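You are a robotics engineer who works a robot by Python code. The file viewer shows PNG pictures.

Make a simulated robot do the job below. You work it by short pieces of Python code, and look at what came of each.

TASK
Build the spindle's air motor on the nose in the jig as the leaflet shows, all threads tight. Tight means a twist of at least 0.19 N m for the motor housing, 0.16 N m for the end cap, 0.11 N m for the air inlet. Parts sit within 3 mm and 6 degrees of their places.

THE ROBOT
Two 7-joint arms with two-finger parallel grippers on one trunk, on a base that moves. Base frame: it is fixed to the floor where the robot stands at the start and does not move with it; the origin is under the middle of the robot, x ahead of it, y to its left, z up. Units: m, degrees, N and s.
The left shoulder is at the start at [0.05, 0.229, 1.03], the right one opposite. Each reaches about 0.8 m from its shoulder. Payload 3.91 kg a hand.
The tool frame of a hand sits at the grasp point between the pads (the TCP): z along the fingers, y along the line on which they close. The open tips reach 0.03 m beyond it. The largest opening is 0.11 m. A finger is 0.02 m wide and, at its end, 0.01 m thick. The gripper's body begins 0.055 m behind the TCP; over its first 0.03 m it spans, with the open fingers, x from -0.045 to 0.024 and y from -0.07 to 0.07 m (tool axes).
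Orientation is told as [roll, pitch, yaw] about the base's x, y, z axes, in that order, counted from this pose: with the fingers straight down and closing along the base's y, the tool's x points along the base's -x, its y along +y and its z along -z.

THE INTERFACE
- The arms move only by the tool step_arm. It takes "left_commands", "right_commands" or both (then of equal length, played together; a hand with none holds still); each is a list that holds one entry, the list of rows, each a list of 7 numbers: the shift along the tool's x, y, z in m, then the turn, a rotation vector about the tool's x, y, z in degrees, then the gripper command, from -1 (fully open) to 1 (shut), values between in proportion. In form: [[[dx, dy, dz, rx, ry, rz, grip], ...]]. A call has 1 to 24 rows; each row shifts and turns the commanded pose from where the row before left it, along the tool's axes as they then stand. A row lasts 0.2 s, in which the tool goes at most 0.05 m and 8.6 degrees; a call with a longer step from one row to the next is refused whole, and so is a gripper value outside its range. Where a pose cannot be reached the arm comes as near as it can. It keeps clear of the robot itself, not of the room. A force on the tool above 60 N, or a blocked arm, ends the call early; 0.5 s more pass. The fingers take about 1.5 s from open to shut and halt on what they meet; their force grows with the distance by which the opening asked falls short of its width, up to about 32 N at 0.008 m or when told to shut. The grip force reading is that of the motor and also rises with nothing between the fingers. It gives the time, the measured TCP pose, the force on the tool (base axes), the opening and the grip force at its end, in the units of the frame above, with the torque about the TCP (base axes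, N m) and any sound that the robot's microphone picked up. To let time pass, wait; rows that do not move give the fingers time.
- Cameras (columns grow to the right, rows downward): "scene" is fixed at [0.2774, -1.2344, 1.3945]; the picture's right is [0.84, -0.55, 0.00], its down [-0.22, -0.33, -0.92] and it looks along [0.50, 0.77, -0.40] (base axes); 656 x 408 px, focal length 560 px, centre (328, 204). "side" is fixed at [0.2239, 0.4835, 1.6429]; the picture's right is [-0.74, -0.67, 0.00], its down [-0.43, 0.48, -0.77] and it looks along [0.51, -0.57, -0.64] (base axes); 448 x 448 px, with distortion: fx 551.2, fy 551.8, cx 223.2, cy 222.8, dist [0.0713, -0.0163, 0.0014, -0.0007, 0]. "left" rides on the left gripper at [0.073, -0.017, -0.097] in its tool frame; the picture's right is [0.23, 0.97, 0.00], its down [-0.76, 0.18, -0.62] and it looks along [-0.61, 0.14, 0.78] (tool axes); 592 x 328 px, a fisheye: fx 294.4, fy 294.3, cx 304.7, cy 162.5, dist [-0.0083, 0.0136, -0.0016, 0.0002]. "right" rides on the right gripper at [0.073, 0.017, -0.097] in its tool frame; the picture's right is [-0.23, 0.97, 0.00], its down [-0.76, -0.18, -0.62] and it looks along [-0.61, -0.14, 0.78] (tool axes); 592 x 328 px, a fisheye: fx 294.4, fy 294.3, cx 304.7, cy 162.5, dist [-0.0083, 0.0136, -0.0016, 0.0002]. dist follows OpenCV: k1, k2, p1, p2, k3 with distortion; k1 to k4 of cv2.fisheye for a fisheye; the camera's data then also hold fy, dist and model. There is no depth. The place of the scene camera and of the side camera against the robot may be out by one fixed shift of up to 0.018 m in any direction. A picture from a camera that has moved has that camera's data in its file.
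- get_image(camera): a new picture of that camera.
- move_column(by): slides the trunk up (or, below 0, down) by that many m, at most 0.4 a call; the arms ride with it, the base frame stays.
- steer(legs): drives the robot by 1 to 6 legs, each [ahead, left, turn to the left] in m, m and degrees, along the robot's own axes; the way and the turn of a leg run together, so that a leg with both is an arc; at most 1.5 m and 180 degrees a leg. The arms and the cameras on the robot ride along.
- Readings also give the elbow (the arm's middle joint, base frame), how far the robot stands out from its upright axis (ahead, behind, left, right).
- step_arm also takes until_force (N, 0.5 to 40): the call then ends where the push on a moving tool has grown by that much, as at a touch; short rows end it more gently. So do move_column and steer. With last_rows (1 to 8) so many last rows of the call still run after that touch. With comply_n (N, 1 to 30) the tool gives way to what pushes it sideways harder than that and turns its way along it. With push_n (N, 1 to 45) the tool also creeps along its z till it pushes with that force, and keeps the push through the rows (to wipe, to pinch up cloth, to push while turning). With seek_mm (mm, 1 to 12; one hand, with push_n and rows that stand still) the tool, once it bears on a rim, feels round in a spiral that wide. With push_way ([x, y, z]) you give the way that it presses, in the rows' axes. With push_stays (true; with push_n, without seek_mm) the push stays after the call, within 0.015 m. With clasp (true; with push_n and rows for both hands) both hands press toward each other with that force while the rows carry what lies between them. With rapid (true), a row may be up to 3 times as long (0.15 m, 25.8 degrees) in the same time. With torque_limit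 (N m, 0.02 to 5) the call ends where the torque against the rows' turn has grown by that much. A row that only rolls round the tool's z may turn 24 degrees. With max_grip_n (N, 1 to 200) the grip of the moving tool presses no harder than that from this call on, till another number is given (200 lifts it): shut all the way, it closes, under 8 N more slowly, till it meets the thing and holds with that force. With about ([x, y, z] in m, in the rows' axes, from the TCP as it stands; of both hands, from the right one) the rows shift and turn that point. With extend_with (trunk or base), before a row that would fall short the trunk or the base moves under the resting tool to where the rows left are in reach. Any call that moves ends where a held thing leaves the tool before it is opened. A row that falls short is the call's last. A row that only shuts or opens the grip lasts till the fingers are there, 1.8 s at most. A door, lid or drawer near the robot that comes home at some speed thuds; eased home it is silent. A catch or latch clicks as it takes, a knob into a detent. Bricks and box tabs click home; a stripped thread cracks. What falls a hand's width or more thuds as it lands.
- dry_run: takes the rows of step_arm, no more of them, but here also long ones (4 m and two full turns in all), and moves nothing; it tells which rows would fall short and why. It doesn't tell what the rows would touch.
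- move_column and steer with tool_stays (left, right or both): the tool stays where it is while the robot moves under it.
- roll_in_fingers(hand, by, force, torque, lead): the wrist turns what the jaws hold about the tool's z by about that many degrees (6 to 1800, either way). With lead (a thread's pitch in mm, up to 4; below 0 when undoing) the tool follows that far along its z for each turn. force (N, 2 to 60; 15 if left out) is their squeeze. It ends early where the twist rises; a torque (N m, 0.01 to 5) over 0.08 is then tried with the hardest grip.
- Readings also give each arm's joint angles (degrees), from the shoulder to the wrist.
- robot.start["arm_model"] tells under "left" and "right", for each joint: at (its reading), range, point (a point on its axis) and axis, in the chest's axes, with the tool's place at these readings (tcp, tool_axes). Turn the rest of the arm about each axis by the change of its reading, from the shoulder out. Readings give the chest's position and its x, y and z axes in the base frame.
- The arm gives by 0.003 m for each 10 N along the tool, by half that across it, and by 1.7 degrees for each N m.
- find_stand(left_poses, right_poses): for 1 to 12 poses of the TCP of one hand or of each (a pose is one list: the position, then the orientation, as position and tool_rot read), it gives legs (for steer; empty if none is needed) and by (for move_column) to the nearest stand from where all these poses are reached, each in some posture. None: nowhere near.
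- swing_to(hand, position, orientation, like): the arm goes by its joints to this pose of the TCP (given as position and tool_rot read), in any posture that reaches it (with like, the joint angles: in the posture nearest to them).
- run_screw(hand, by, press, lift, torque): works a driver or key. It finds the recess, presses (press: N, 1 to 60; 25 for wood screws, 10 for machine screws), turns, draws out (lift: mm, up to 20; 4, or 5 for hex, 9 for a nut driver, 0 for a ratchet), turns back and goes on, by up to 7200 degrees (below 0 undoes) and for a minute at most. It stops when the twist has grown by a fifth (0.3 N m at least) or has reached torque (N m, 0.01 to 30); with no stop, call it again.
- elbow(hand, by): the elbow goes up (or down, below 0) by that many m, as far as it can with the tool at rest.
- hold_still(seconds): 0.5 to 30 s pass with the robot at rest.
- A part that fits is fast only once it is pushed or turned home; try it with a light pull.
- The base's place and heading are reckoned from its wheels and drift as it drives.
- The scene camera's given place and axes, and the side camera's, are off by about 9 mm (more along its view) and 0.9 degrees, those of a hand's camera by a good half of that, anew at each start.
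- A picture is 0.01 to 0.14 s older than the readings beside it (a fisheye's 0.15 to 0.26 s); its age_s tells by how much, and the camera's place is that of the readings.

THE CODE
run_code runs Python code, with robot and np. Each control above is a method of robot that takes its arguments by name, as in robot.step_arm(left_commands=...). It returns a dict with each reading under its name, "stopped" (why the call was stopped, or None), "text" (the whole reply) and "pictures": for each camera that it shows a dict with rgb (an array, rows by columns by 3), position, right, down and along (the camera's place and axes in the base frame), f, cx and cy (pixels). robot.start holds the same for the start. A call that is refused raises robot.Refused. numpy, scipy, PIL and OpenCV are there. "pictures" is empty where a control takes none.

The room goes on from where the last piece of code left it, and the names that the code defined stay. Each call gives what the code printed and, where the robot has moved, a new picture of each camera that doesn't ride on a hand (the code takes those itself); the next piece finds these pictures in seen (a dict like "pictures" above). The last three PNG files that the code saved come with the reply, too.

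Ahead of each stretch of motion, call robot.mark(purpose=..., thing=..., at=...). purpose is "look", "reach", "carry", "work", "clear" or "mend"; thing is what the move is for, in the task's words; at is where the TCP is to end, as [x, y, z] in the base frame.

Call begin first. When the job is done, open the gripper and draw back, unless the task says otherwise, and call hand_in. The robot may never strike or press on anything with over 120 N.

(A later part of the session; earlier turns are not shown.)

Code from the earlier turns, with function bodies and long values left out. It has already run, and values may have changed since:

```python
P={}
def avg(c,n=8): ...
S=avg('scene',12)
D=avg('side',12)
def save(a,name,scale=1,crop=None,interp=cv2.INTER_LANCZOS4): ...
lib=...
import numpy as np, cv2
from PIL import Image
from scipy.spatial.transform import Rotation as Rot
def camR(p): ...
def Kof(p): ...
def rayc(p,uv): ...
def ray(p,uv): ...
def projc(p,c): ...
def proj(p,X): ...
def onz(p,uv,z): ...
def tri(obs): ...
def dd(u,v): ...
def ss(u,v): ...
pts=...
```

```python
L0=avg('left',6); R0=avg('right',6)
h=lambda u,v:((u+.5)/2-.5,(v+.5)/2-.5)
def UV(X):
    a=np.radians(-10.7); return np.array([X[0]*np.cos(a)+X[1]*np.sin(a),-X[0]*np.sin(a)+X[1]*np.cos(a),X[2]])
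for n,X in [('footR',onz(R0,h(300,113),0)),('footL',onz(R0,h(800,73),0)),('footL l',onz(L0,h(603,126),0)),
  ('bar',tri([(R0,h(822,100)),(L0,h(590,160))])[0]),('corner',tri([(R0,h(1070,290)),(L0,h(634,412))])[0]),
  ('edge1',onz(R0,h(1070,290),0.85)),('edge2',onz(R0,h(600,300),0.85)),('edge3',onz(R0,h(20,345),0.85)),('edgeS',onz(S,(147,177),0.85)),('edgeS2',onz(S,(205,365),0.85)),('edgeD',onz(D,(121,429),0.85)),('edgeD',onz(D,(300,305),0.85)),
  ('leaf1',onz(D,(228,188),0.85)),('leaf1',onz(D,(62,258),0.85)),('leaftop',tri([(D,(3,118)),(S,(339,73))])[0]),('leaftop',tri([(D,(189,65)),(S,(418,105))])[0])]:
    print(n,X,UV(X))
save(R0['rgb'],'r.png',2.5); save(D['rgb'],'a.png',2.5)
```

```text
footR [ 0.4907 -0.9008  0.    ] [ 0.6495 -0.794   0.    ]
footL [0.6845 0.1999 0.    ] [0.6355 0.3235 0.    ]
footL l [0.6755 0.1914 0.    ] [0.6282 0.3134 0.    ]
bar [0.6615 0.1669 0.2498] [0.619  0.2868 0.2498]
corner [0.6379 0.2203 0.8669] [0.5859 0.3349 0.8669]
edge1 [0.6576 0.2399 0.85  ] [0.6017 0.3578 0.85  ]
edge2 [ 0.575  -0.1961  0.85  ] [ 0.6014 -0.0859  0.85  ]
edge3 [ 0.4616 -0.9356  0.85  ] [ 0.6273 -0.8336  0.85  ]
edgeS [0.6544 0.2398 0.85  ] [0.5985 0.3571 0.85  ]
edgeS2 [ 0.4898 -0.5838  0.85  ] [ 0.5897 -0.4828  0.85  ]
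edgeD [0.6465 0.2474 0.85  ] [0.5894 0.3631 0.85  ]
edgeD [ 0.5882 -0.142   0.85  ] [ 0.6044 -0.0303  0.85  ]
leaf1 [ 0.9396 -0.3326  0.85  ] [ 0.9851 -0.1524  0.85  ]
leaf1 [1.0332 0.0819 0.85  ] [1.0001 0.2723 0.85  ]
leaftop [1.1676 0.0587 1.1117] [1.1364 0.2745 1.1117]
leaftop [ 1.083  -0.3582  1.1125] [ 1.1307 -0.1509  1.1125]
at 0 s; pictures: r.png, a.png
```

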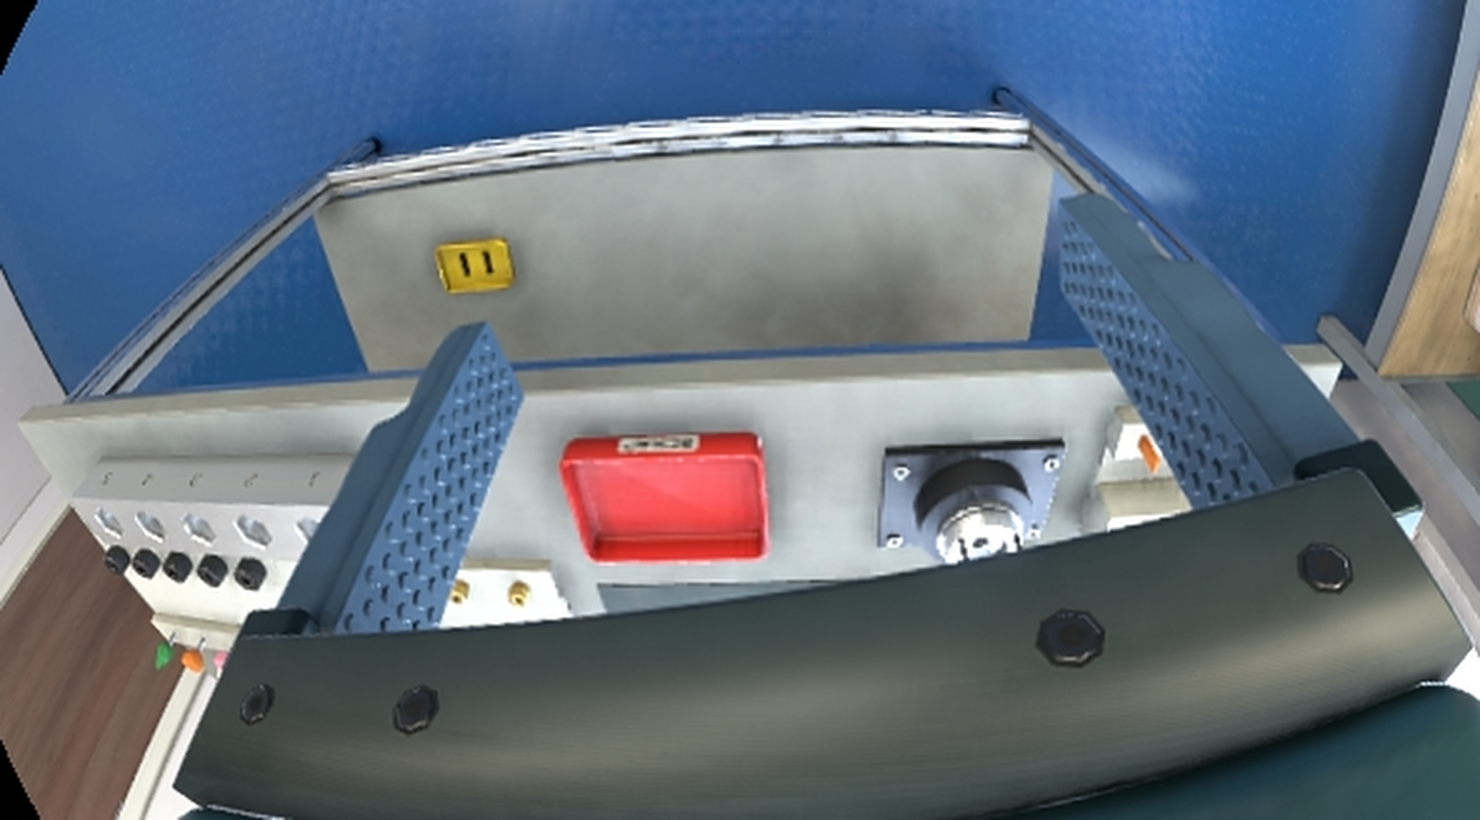

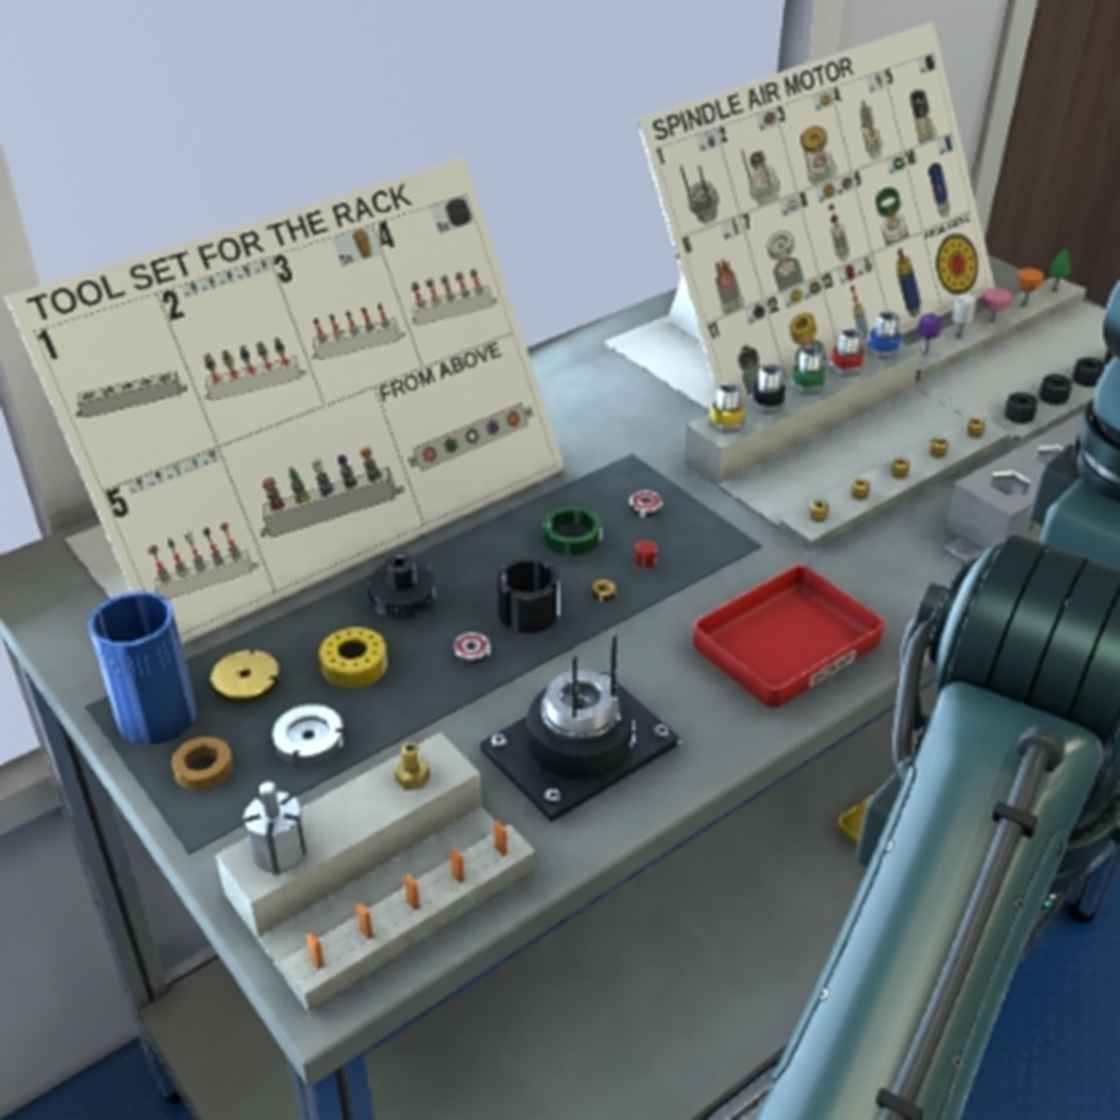

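```python
lib1=r'''
from scipy.optimize import least_squares
AM=robot.start['arm_model']
R00=np.diag([-1.,1,-1])
def rpy2R(r): return Rot.from_euler('xyz',r,degrees=True).as_matrix()@R00
def R2rpy(R): return Rot.from_matrix(R@R00.T).as_euler('xyz',degrees=True)
def fk(h,q,allp=False):
    m=AM[h]; R=np.eye(3); t=np.zeros(3); pts=[]
    for i in range(7):
        a=np.array(m['axis'][i]); a=a/np.linalg.norm(a); p=np.array(m['point'][i])
        pts.append(R@p+t)
        Ri=Rot.from_rotvec(a*np.radians(q[i]-m['at'][i])).as_matrix()
        t=R@(p-Ri@p)+t; R=R@Ri
    P=R@np.array(m['tcp'])+t; Rt=R@np.array(m['tool_axes']).T
    return (P,Rt,pts) if allp else (P,Rt)
def ik(h,P,Rt,q0=None,w=1e-3):
    m=AM[h]; rg=np.array(m['range']); q0=np.clip(np.array(m['at'] if q0 is None else q0),rg[:,0]+1,rg[:,1]-1)
    def f(q):
        p,R=fk(h,q); return np.r_[(p-P)*100,Rot.from_matrix(R@Rt.T).as_rotvec()*20,(q-q0)*w]
    s=least_squares(f,q0,bounds=(rg[:,0],rg[:,1])); p,R=fk(h,s.x)
    return s.x,np.linalg.norm(p-P),np.degrees(np.linalg.norm(Rot.from_matrix(R@Rt.T).as_rotvec()))
'''
open('lib1.py','w').write(lib1); exec(lib1)
print(fk('left',AM['left']['at']))
parts={'housing':('left',.922,.306,.965),'housingup':('left',.922,.306,1.0),'fplate':('left',.9135,.234,.882),'endcap':('left',.919,.081,.90),'endcapR':('right',.919,.081,.90),'vane5':('left',.641,.322,.915),'vane1':('left',.641,.177,.915),'jigL':('left',.6965,.0645,.94),'jigLhi':('left',.6965,.0645,1.12),'jigR':('right',.6965,.0645,.94),'jigRhi':('right',.6965,.0645,1.12),'green':('right',.897,-.086,.885),'brg2':('right',.89,-.168,.883)}
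for u0,v0,zc in [(0.28,0.05,1.10),(0.30,0.05,1.10),(0.30,0.05,1.2)]:
  print(u0,v0,zc)
  for k,(hh,u,v,z) in parts.items():
    q,e,ea=ik(hh,np.array([u-u0,v-v0,z-zc]),rpy2R([0,0,0])); print('  ',k,np.round(q),round(e,4),round(ea,1))
c=np.float32([[454,131],[653,221],[524,420],[374,271]])
Hm=cv2.getPerspectiveTransform(np.float32([[451.5,131],[653,220],[522,424],[372,269]]),np.float32([[0,0],[1500,0],[1500,1100],[0,1100]]))
save(cv2.warpPerspective(S['rgb'],Hm,(1500,1100),flags=cv2.INTER_CUBIC),'c.png')
save(S['rgb'],'a.png',4,(0,0,200,408))
print(robot.find_stand(left_poses=[[.963,.129,.965,0,0,-10.7],[.941,.06,.882,0,0,-10.7],[.696,-.066,.94,0,0,-10.7]],right_poses=[[.866,-.25,.885,0,0,-10.7],[.696,-.066,.94,0,0,-10.7]]))
```

```text
(array([0.3292, 0.1259, 0.1082]), array([[-1.    ,  0.0006, -0.0001],
       [ 0.0006,  1.    , -0.0003],
       [ 0.0001, -0.0003, -1.    ]]))
0.28 0.05 1.1
   housing [ 98.  19. -99.  34. 100. -93.  14.] 0.0 0.0
   housingup [101.  17. -99.  30. 100. -96.  13.] 0.0 0.0
   fplate [  91.   15. -100.   41.   98.  -84.   25.] 0.0 0.0
   endcap [  90.  -15. -103.    8.  102.  -87.   22.] 0.0053 1.4
   endcapR [  90.  -20. -106.    8.  -74.   83. -153.] 0.0171 4.6
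   vane5 [ 98.  69. -98. 126.  92. -88.  57.] 0.0 0.0
   vane1 [ 96.  42. -96. 123.  93. -86.  81.] 0.0 0.0
   jigL [ 99.  18. -95.  99.  98. -86.  80.] 0.0 0.0
   jigLhi [ 116.   15.  -85.   86.  115. -103.   75.] 0.0 0.0
   jigR [ 98.  13. -94.  95. -83.  88. -98.] 0.0 0.0
   jigRhi [ 115.   10.  -84.   82.  -66.  103. -104.] 0.0 0.0
   green [  91.   14.  -98.   47.  -84.   85. -147.] 0.0 0.0
   brg2 [  91.   25.  -98.   54.  -85.   84. -151.] 0.0 0.0
0.3 0.05 1.1
   housing [ 99.  26. -98.  47.  99. -92.  21.] 0.0 0.0
   housingup [102.  24. -98.  45. 100. -96.  20.] 0.0 0.0
   fplate [  92.   21. -100.   52.   97.  -83.   31.] 0.0 0.0
   endcap [  92.   -6. -101.   27.  101.  -86.   33.] 0.0 0.0
   endcapR [  90.  -21. -103.    8.  -77.   86. -152.] 0.0075 2.0
   vane5 [ 98.  72. -98. 130.  92. -88.  58.] 0.0 0.0
   vane1 [ 96.  42. -95. 127.  93. -86.  84.] 0.0 0.0
   jigL [ 99.  19. -95. 104.  98. -86.  84.] 0.0 0.0
   jigLhi [ 116.   16.  -84.   90.  116. -103.   79.] 0.0 0.0
   jigR [ 98.  14. -93. 100. -83.  87. -95.] 0.0 0.0
   jigRhi [ 116.   11.  -83.   86.  -65.  102. -100.] 0.0 0.0
   green [  91.   18.  -98.   57.  -85.   84. -141.] 0.0 0.0
   brg2 [  91.   30.  -98.   63.  -86.   84. -147.] 0.0 0.0
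0.3 0.05 1.2
   housing [  90.   26. -100.   48.   97.  -82.   21.] 0.0 0.0
   housingup [  93.   26. -100.   48.   98.  -85.   22.] 0.0 0.0
   fplate [  82.   17. -103.   45.   95.  -74.   28.] 0.0 0.0
   endcap [  80.  -15. -104.    8.  100.  -79.   23.] 0.0006 0.2
   endcapR [  80.  -21. -108.    8.  -78.   76. -152.] 0.0128 3.4
   vane5 [  87.   69. -107.  127.   77.  -75.   60.] 0.0 0.0
   vane1 [  85.   41. -104.  124.   77.  -78.   85.] 0.0 0.0
   jigL [  89.   18. -102.  102.   86.  -79.   85.] 0.0 0.0
   jigLhi [107.  19. -89. 100. 107. -93.  82.] 0.0 0.0
   jigR [  87.   13. -100.   98.  -94.   80.  -94.] 0.0 0.0
   jigRhi [106.  13. -88.  96. -74.  93. -96.] 0.0 0.0
   green [  82.   15. -101.   51.  -88.   75. -144.] 0.0 0.0
   brg2 [  82.   27. -101.   57.  -88.   74. -149.] 0.0 0.0
{'stopped': None, 'text': 'legs: [[0.3, 0.0, 0.0], [0.0, 0.0, -15.0]]\nby: 0.1', 'legs': [[0.3, 0.0, 0.0], [0.0, 0.0, -15.0]], 'by': 0.1, 'pictures': {}}
at 0 s; pictures: scene, side, c.png, a.png
```

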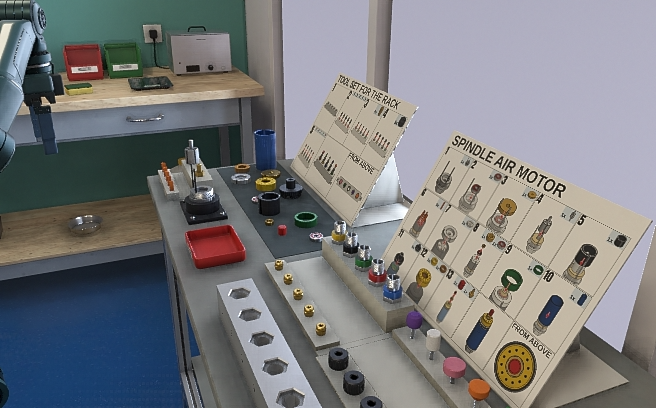

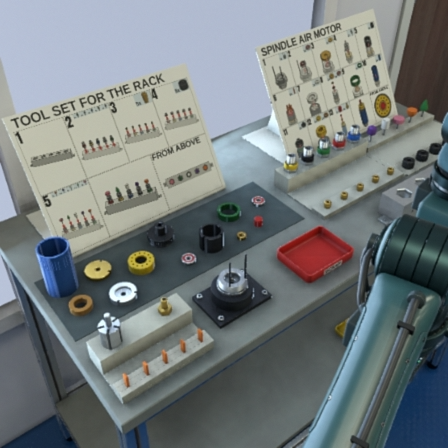

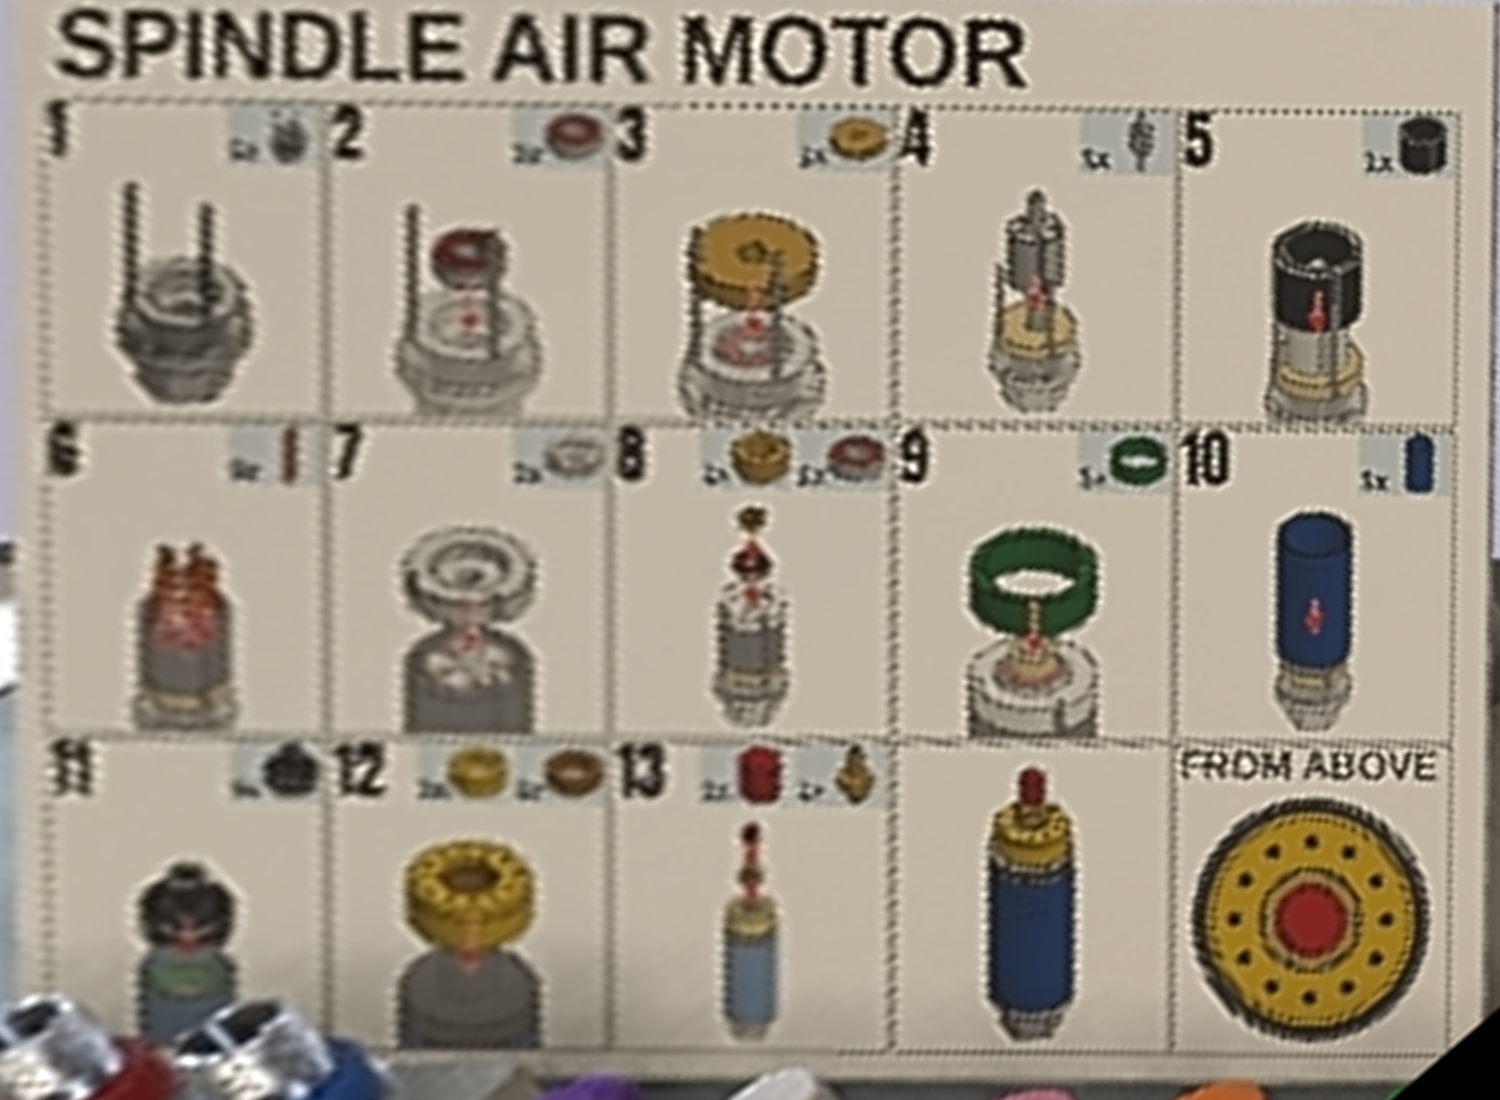

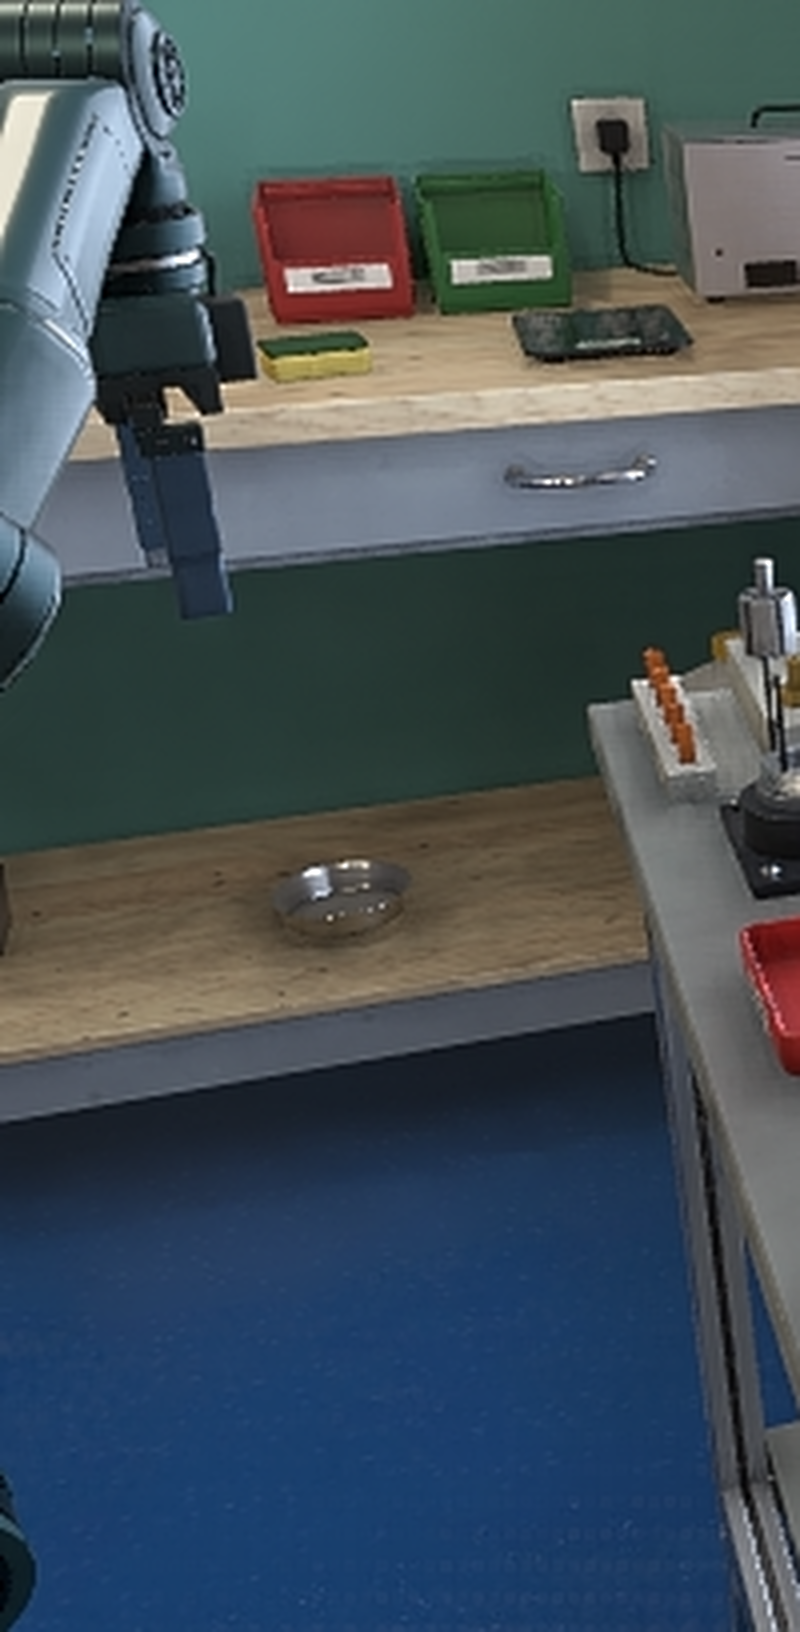

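```python
robot.mark(purpose="reach",thing="the nose in the jig and the motor's parts",at=[0.657,-0.241,1.217])
r=robot.move_column(by=0.10); print(r['stopped'])
r=robot.steer(legs=[[0.30,0.0,-10.7]]); print(r['text'])
L1=avg('left',6); R1=avg('right',6)
save(L1['rgb'],'l.png',2.5); save(R1['rgb'],'r.png',2.5)
```

```text
None
time_s: 4.1
left_position: [0.6447, 0.0374, 1.2371]
left_tool_rot: [0.0, 0.0, -10.6]
left_ft_force: [0.5, 0.1, -0.1]
left_ft_torque: [0.01, -0.01, 0.01]
left_finger_gap: 0.1104
left_gripper_force: 0.1
left_joint angles: [125.4, 33.5, -74.9, 100.0, 128.8, -115.4, 79.6]
left_elbow: [0.629, 0.3023, 1.2906]
right_position: [0.6543, -0.2412, 1.2169]
right_tool_rot: [0.0, 0.0, -10.5]
right_ft_force: [0.5, -1.0, -1.0]
right_ft_torque: [0.02, 0.02, 0.06]
right_finger_gap: 0.1098
right_gripper_force: 0.1
right_joint angles: [121.3, 34.2, -78.8, 93.2, -59.9, 115.3, -111.5]
right_elbow: [0.5004, -0.4573, 1.2693]
trunk travel left (down, up): [-0.348, 0.155]
robot x, y, heading: [0.2975, -0.0257, -10.6]
stands out: [0.436, 0.295, 0.45, 0.454]
chest position: [0.2978, -0.0271, 1.1269]
chest axes: [[0.9831, -0.1833, -0.0003], [0.1833, 0.9831, 0.0001], [0.0003, -0.0001, 1.0]]
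at 4 s; pictures: scene, side, l.png, r.png
```

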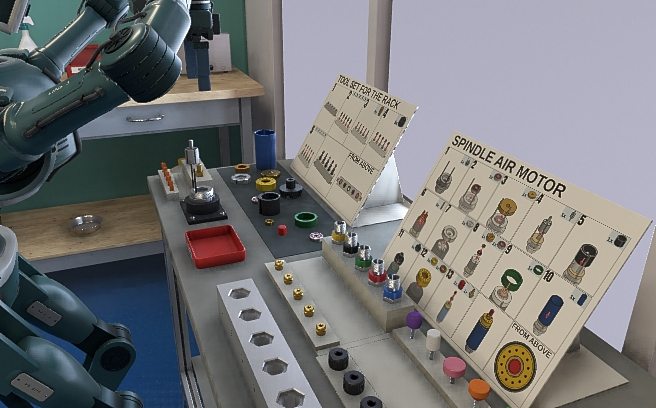

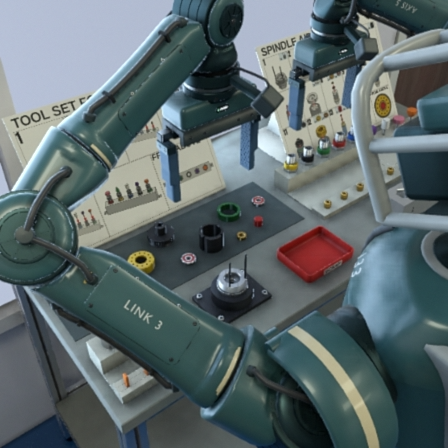

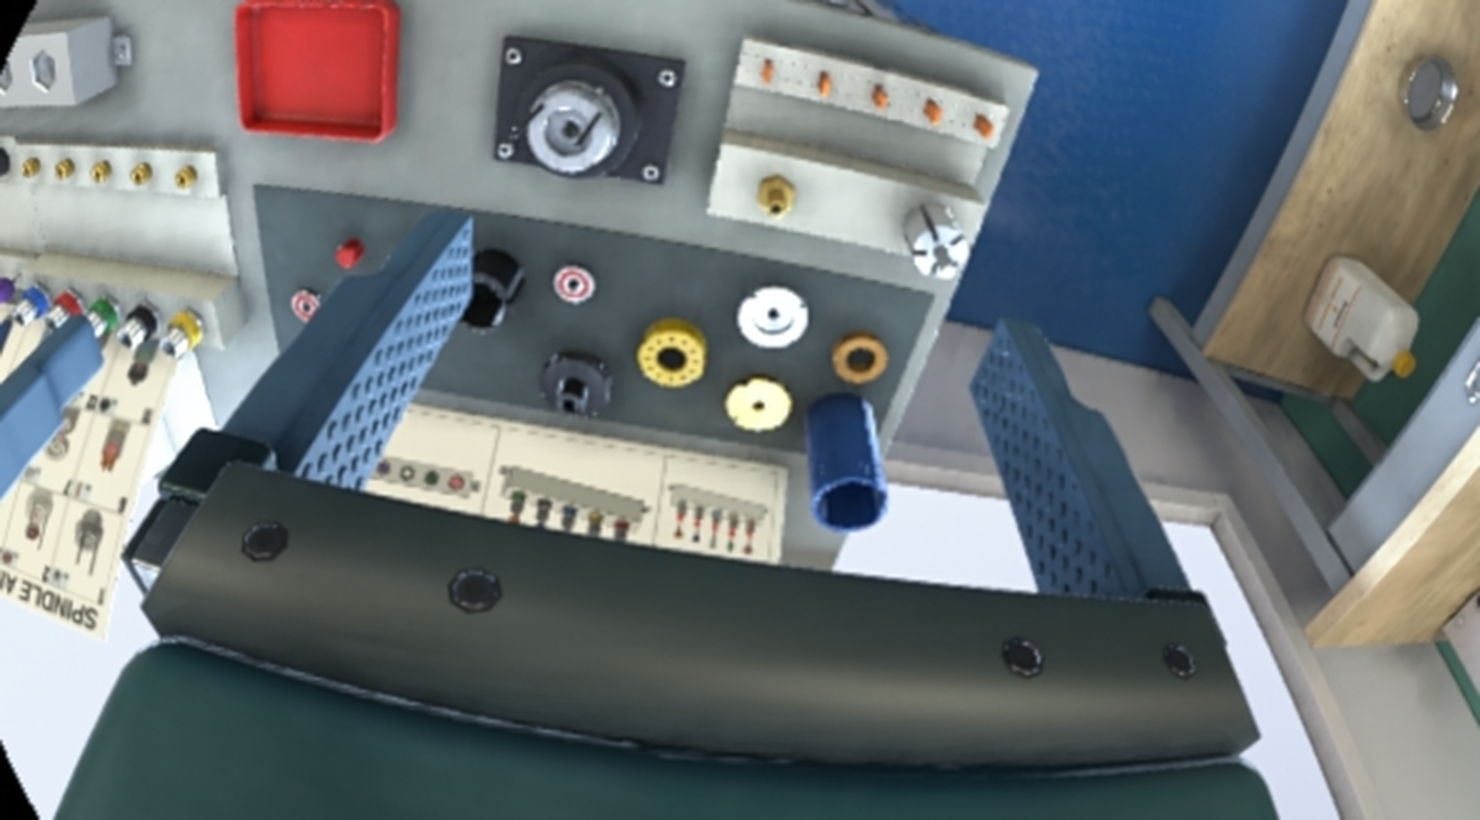

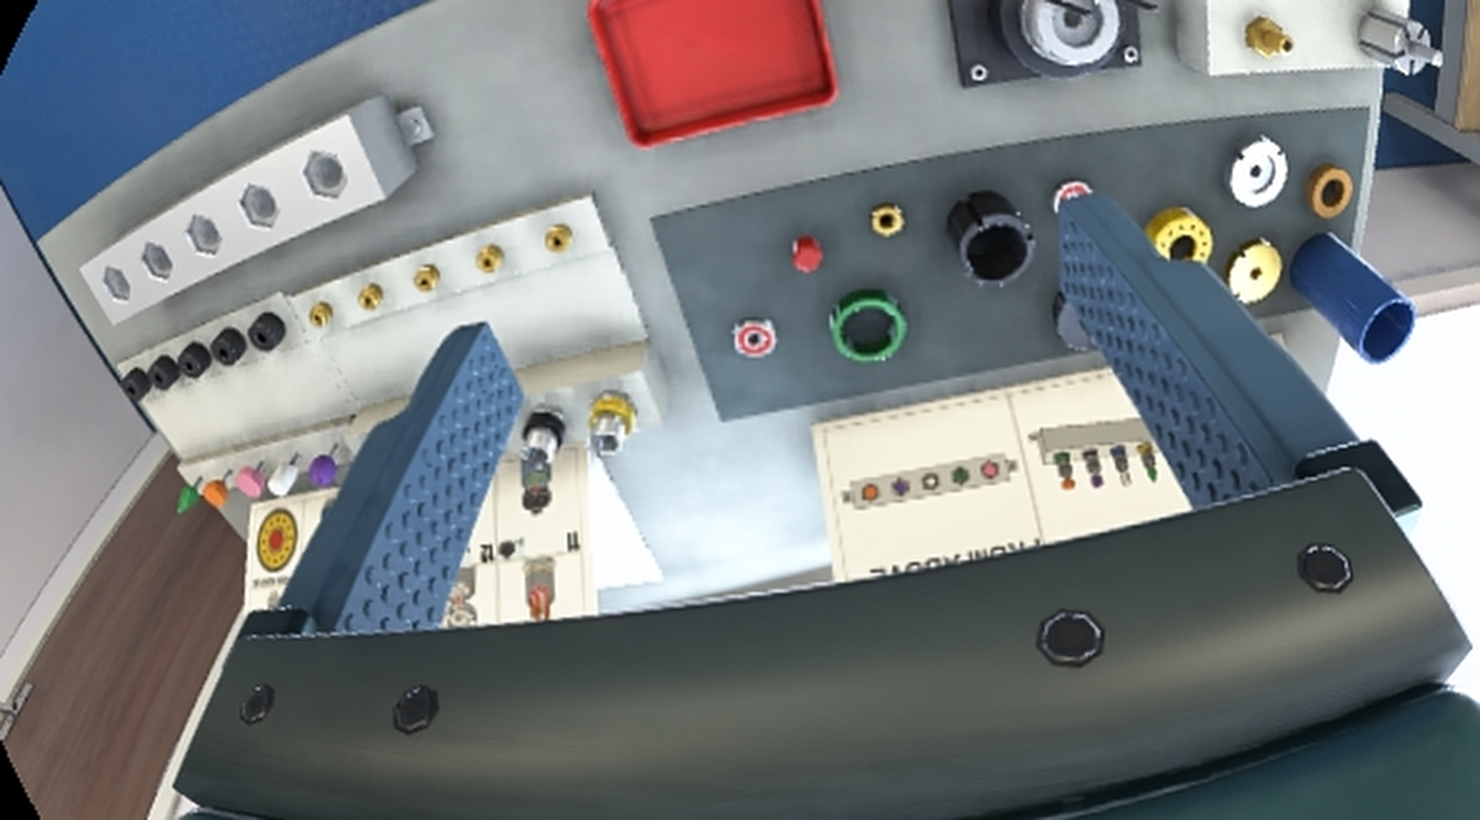

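```python
save(L1['rgb'],'a.png',7,(185,5,410,215))
save(R1['rgb'],'b.png',7,(280,0,500,160))
a=cv2.resize(L1['rgb'][70:170,140:220],None,fx=6,fy=6,interpolation=cv2.INTER_CUBIC); b=cv2.resize(L1['rgb'][110:210,370:450],None,fx=6,fy=6,interpolation=cv2.INTER_CUBIC)
c=cv2.resize(R1['rgb'][110:210,150:230],None,fx=6,fy=6,interpolation=cv2.INTER_CUBIC); d=cv2.resize(R1['rgb'][60:160,410:490],None,fx=6,fy=6,interpolation=cv2.INTER_CUBIC)
save(np.vstack([np.hstack([a,b]),np.hstack([c,d])]),'c.png')
r=robot.get_image(camera='left'); print(r.keys()); print(r['text'])
for p,hh in((L1,'left'),(R1,'right')):
    print(p['position'],p['right'],p['along'])
```

```text
dict_keys(['stopped', 'text', 'taken', 'pictures'])
taken
[0.57   0.0339 1.3352] [-0.0446  0.999   0.0008] [ 0.6219  0.0284 -0.7826]
[ 0.5881 -0.209   1.3133] [0.401  0.9161 0.001 ] [ 0.5711 -0.2492 -0.7821]
at 4 s; pictures: a.png, b.png, c.png
```

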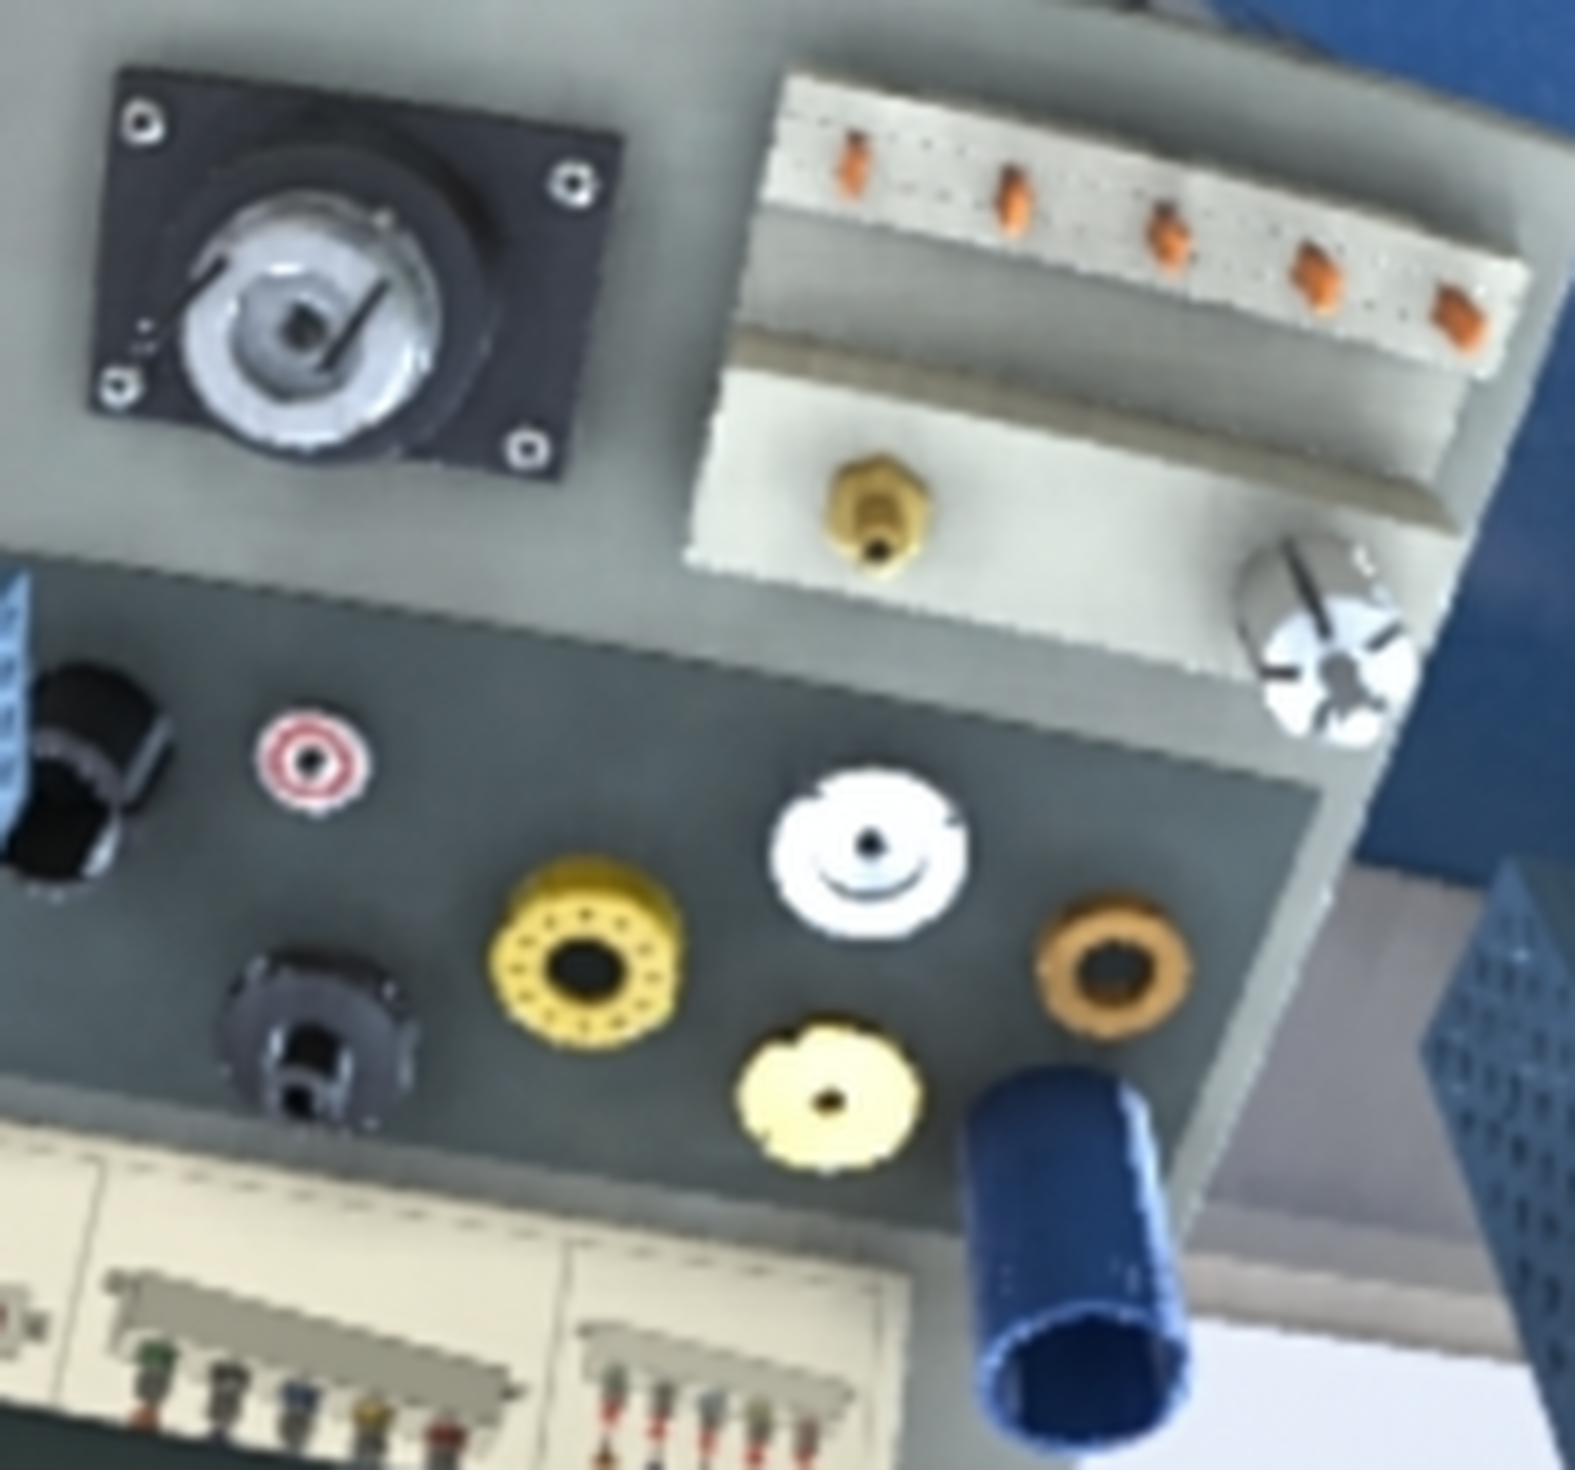

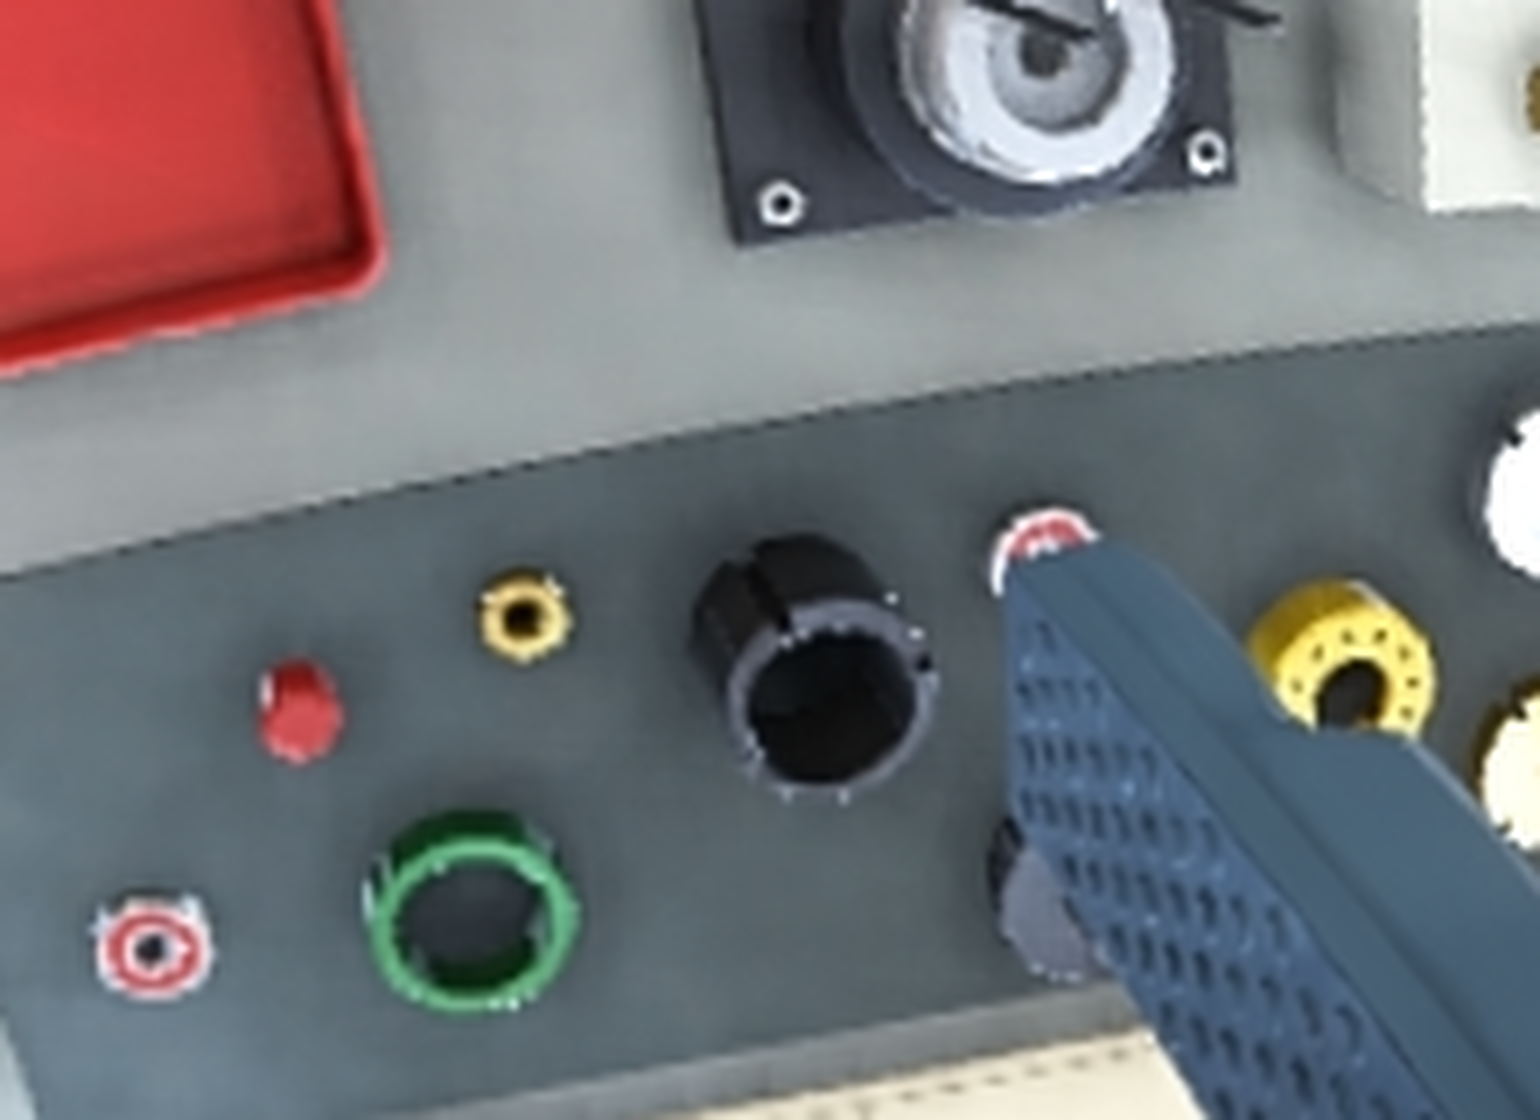

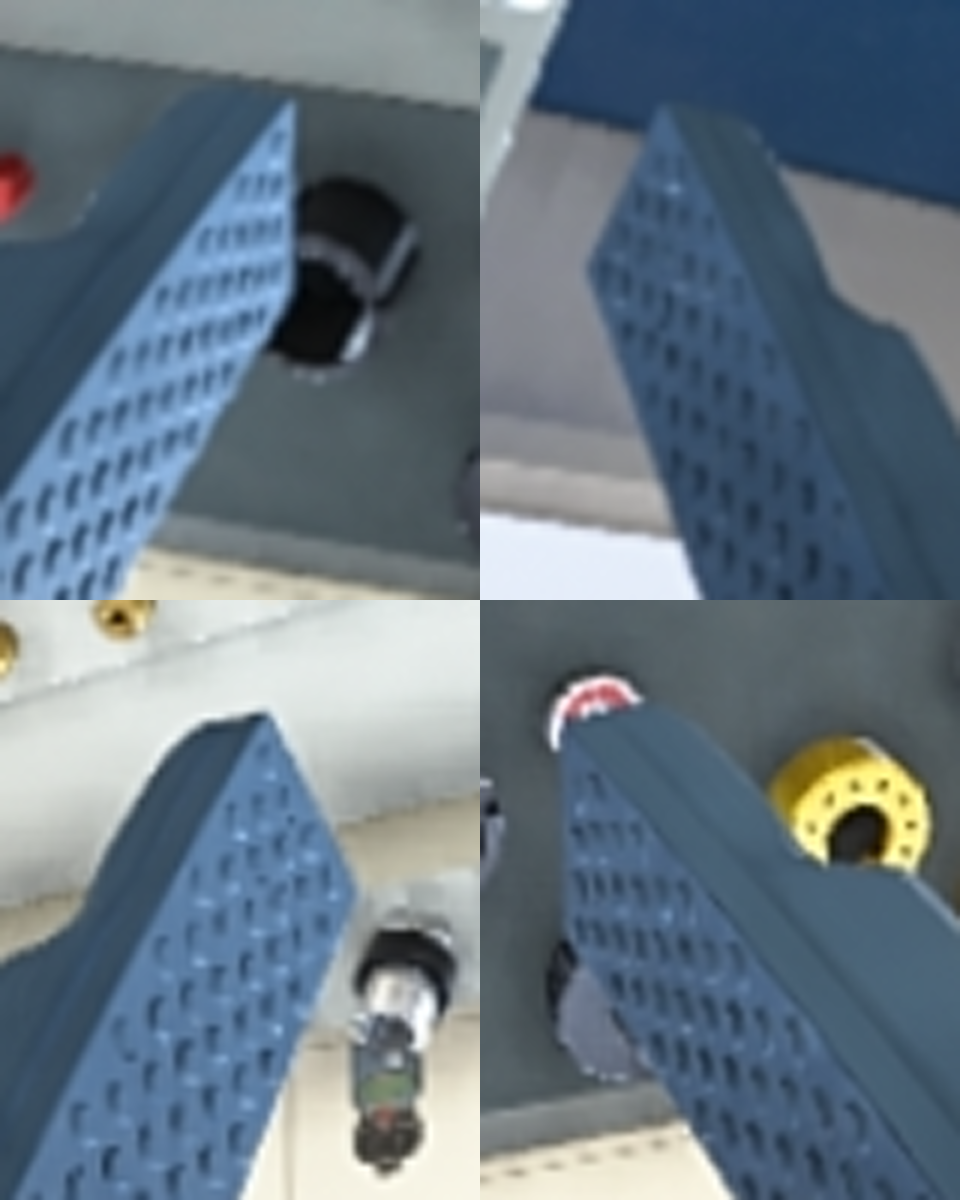

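```python
ST=r=robot.hold_still(seconds=0.5) if False else None
# nominal camera rotation in the tool frame, from the start readings
def nomcam(p,rot):
    return rpy2R(rot).T@camR(p)
CR={'left':nomcam(P['left'],[0,0,0]),'right':nomcam(P['right'],[0,-0.05,0.05])}
print(CR)
CP={'left':np.array([.073,-.017,-.097]),'right':np.array([.073,.017,-.097])}
tips={'left':[(188.4,86.1),(188.4,118.4),(400.6,126.8),(387.6,153.75)],'right':[(193.9,128.25),(209.25,159.25),(423.25,81.75),(424.25,115.4)]}
gap={'left':.1104,'right':.1098}
def tcam(h,pos=None,R=None):
    p=dict(P[h]); R=CR[h] if R is None else R
    p['position']=CP[h] if pos is None else pos; p['right'],p['down'],p['along']=R.T; return p
for hh in ['left','right']:
    def f(x):
        w=x[3]; g=gap[hh]/2
        X=np.array([[w,-g,.03],[-w,-g,.03],[w,g,.03],[-w,g,.03]])
        return np.r_[(proj(tcam(hh,x[:3],Rot.from_rotvec(x[4:7]).as_matrix()@CR[hh]),X)-tips[hh]).ravel(),x[4:7]/np.radians(.4)*.5]
    s=least_squares(f,np.r_[CP[hh],.01,0,0,0]); print(hh,s.x,s.fun)
    c=tcam(hh,s.x[:3],Rot.from_rotvec(s.x[4:7]).as_matrix()@CR[hh])
    ed={'left':[(-1,(140+0,70+480/6)),(-1,(140+125/6,70+595/6)),(1,(370+(700-480)/6,110+595/6)),(1,(370+(895-480)/6,110+595/6))],'right':[(-1,(150+10/6,110+580/6)),(-1,(150+225/6,110+595/6)),(1,(410+(755-480)/6,60+595/6)),(1,(410+(955-480)/6,60+535/6))]}[hh]
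    for sg,uv in ed:
        d=ray(c,uv); t=(sg*gap[hh]/2-c['position'][1])/d[1]; print('   pad edge',c['position']+t*d)
```

```text
{'left': array([[ 0.2258, -0.7616, -0.6074],
       [ 0.9742,  0.1763,  0.141 ],
       [-0.0003, -0.6236,  0.7818]]), 'right': array([[-0.2273, -0.7621, -0.6062],
       [ 0.9738, -0.1775, -0.142 ],
       [ 0.0006, -0.6226,  0.7825]])}
left [ 0.0747 -0.0119 -0.0981  0.0093 -0.0044 -0.001   0.0068] [ 0.2226  0.0846 -0.2073 -0.2635 -0.1144 -0.1437  0.0853  0.3469 -0.3177 -0.0721  0.4861]
   pad edge [ 0.0107 -0.0552 -0.0248]
   pad edge [-0.0112 -0.0552 -0.0096]
   pad edge [-0.0094  0.0552 -0.0116]
   pad edge [ 0.0098  0.0552 -0.0292]
right [ 0.0668  0.0135 -0.0869  0.0093 -0.0053  0.0005  0.0023] [ 0.2158  0.7462 -0.2074 -0.8726  0.1039 -0.7145 -0.0845  0.822  -0.3773  0.0356  0.1655]
   pad edge [ 0.0108 -0.0549 -0.0231]
   pad edge [-0.0079 -0.0549 -0.0072]
   pad edge [-0.006   0.0549 -0.0077]
   pad edge [ 0.0142  0.0549 -0.0285]
at 4 s; pictures: none, as the robot has not moved
```

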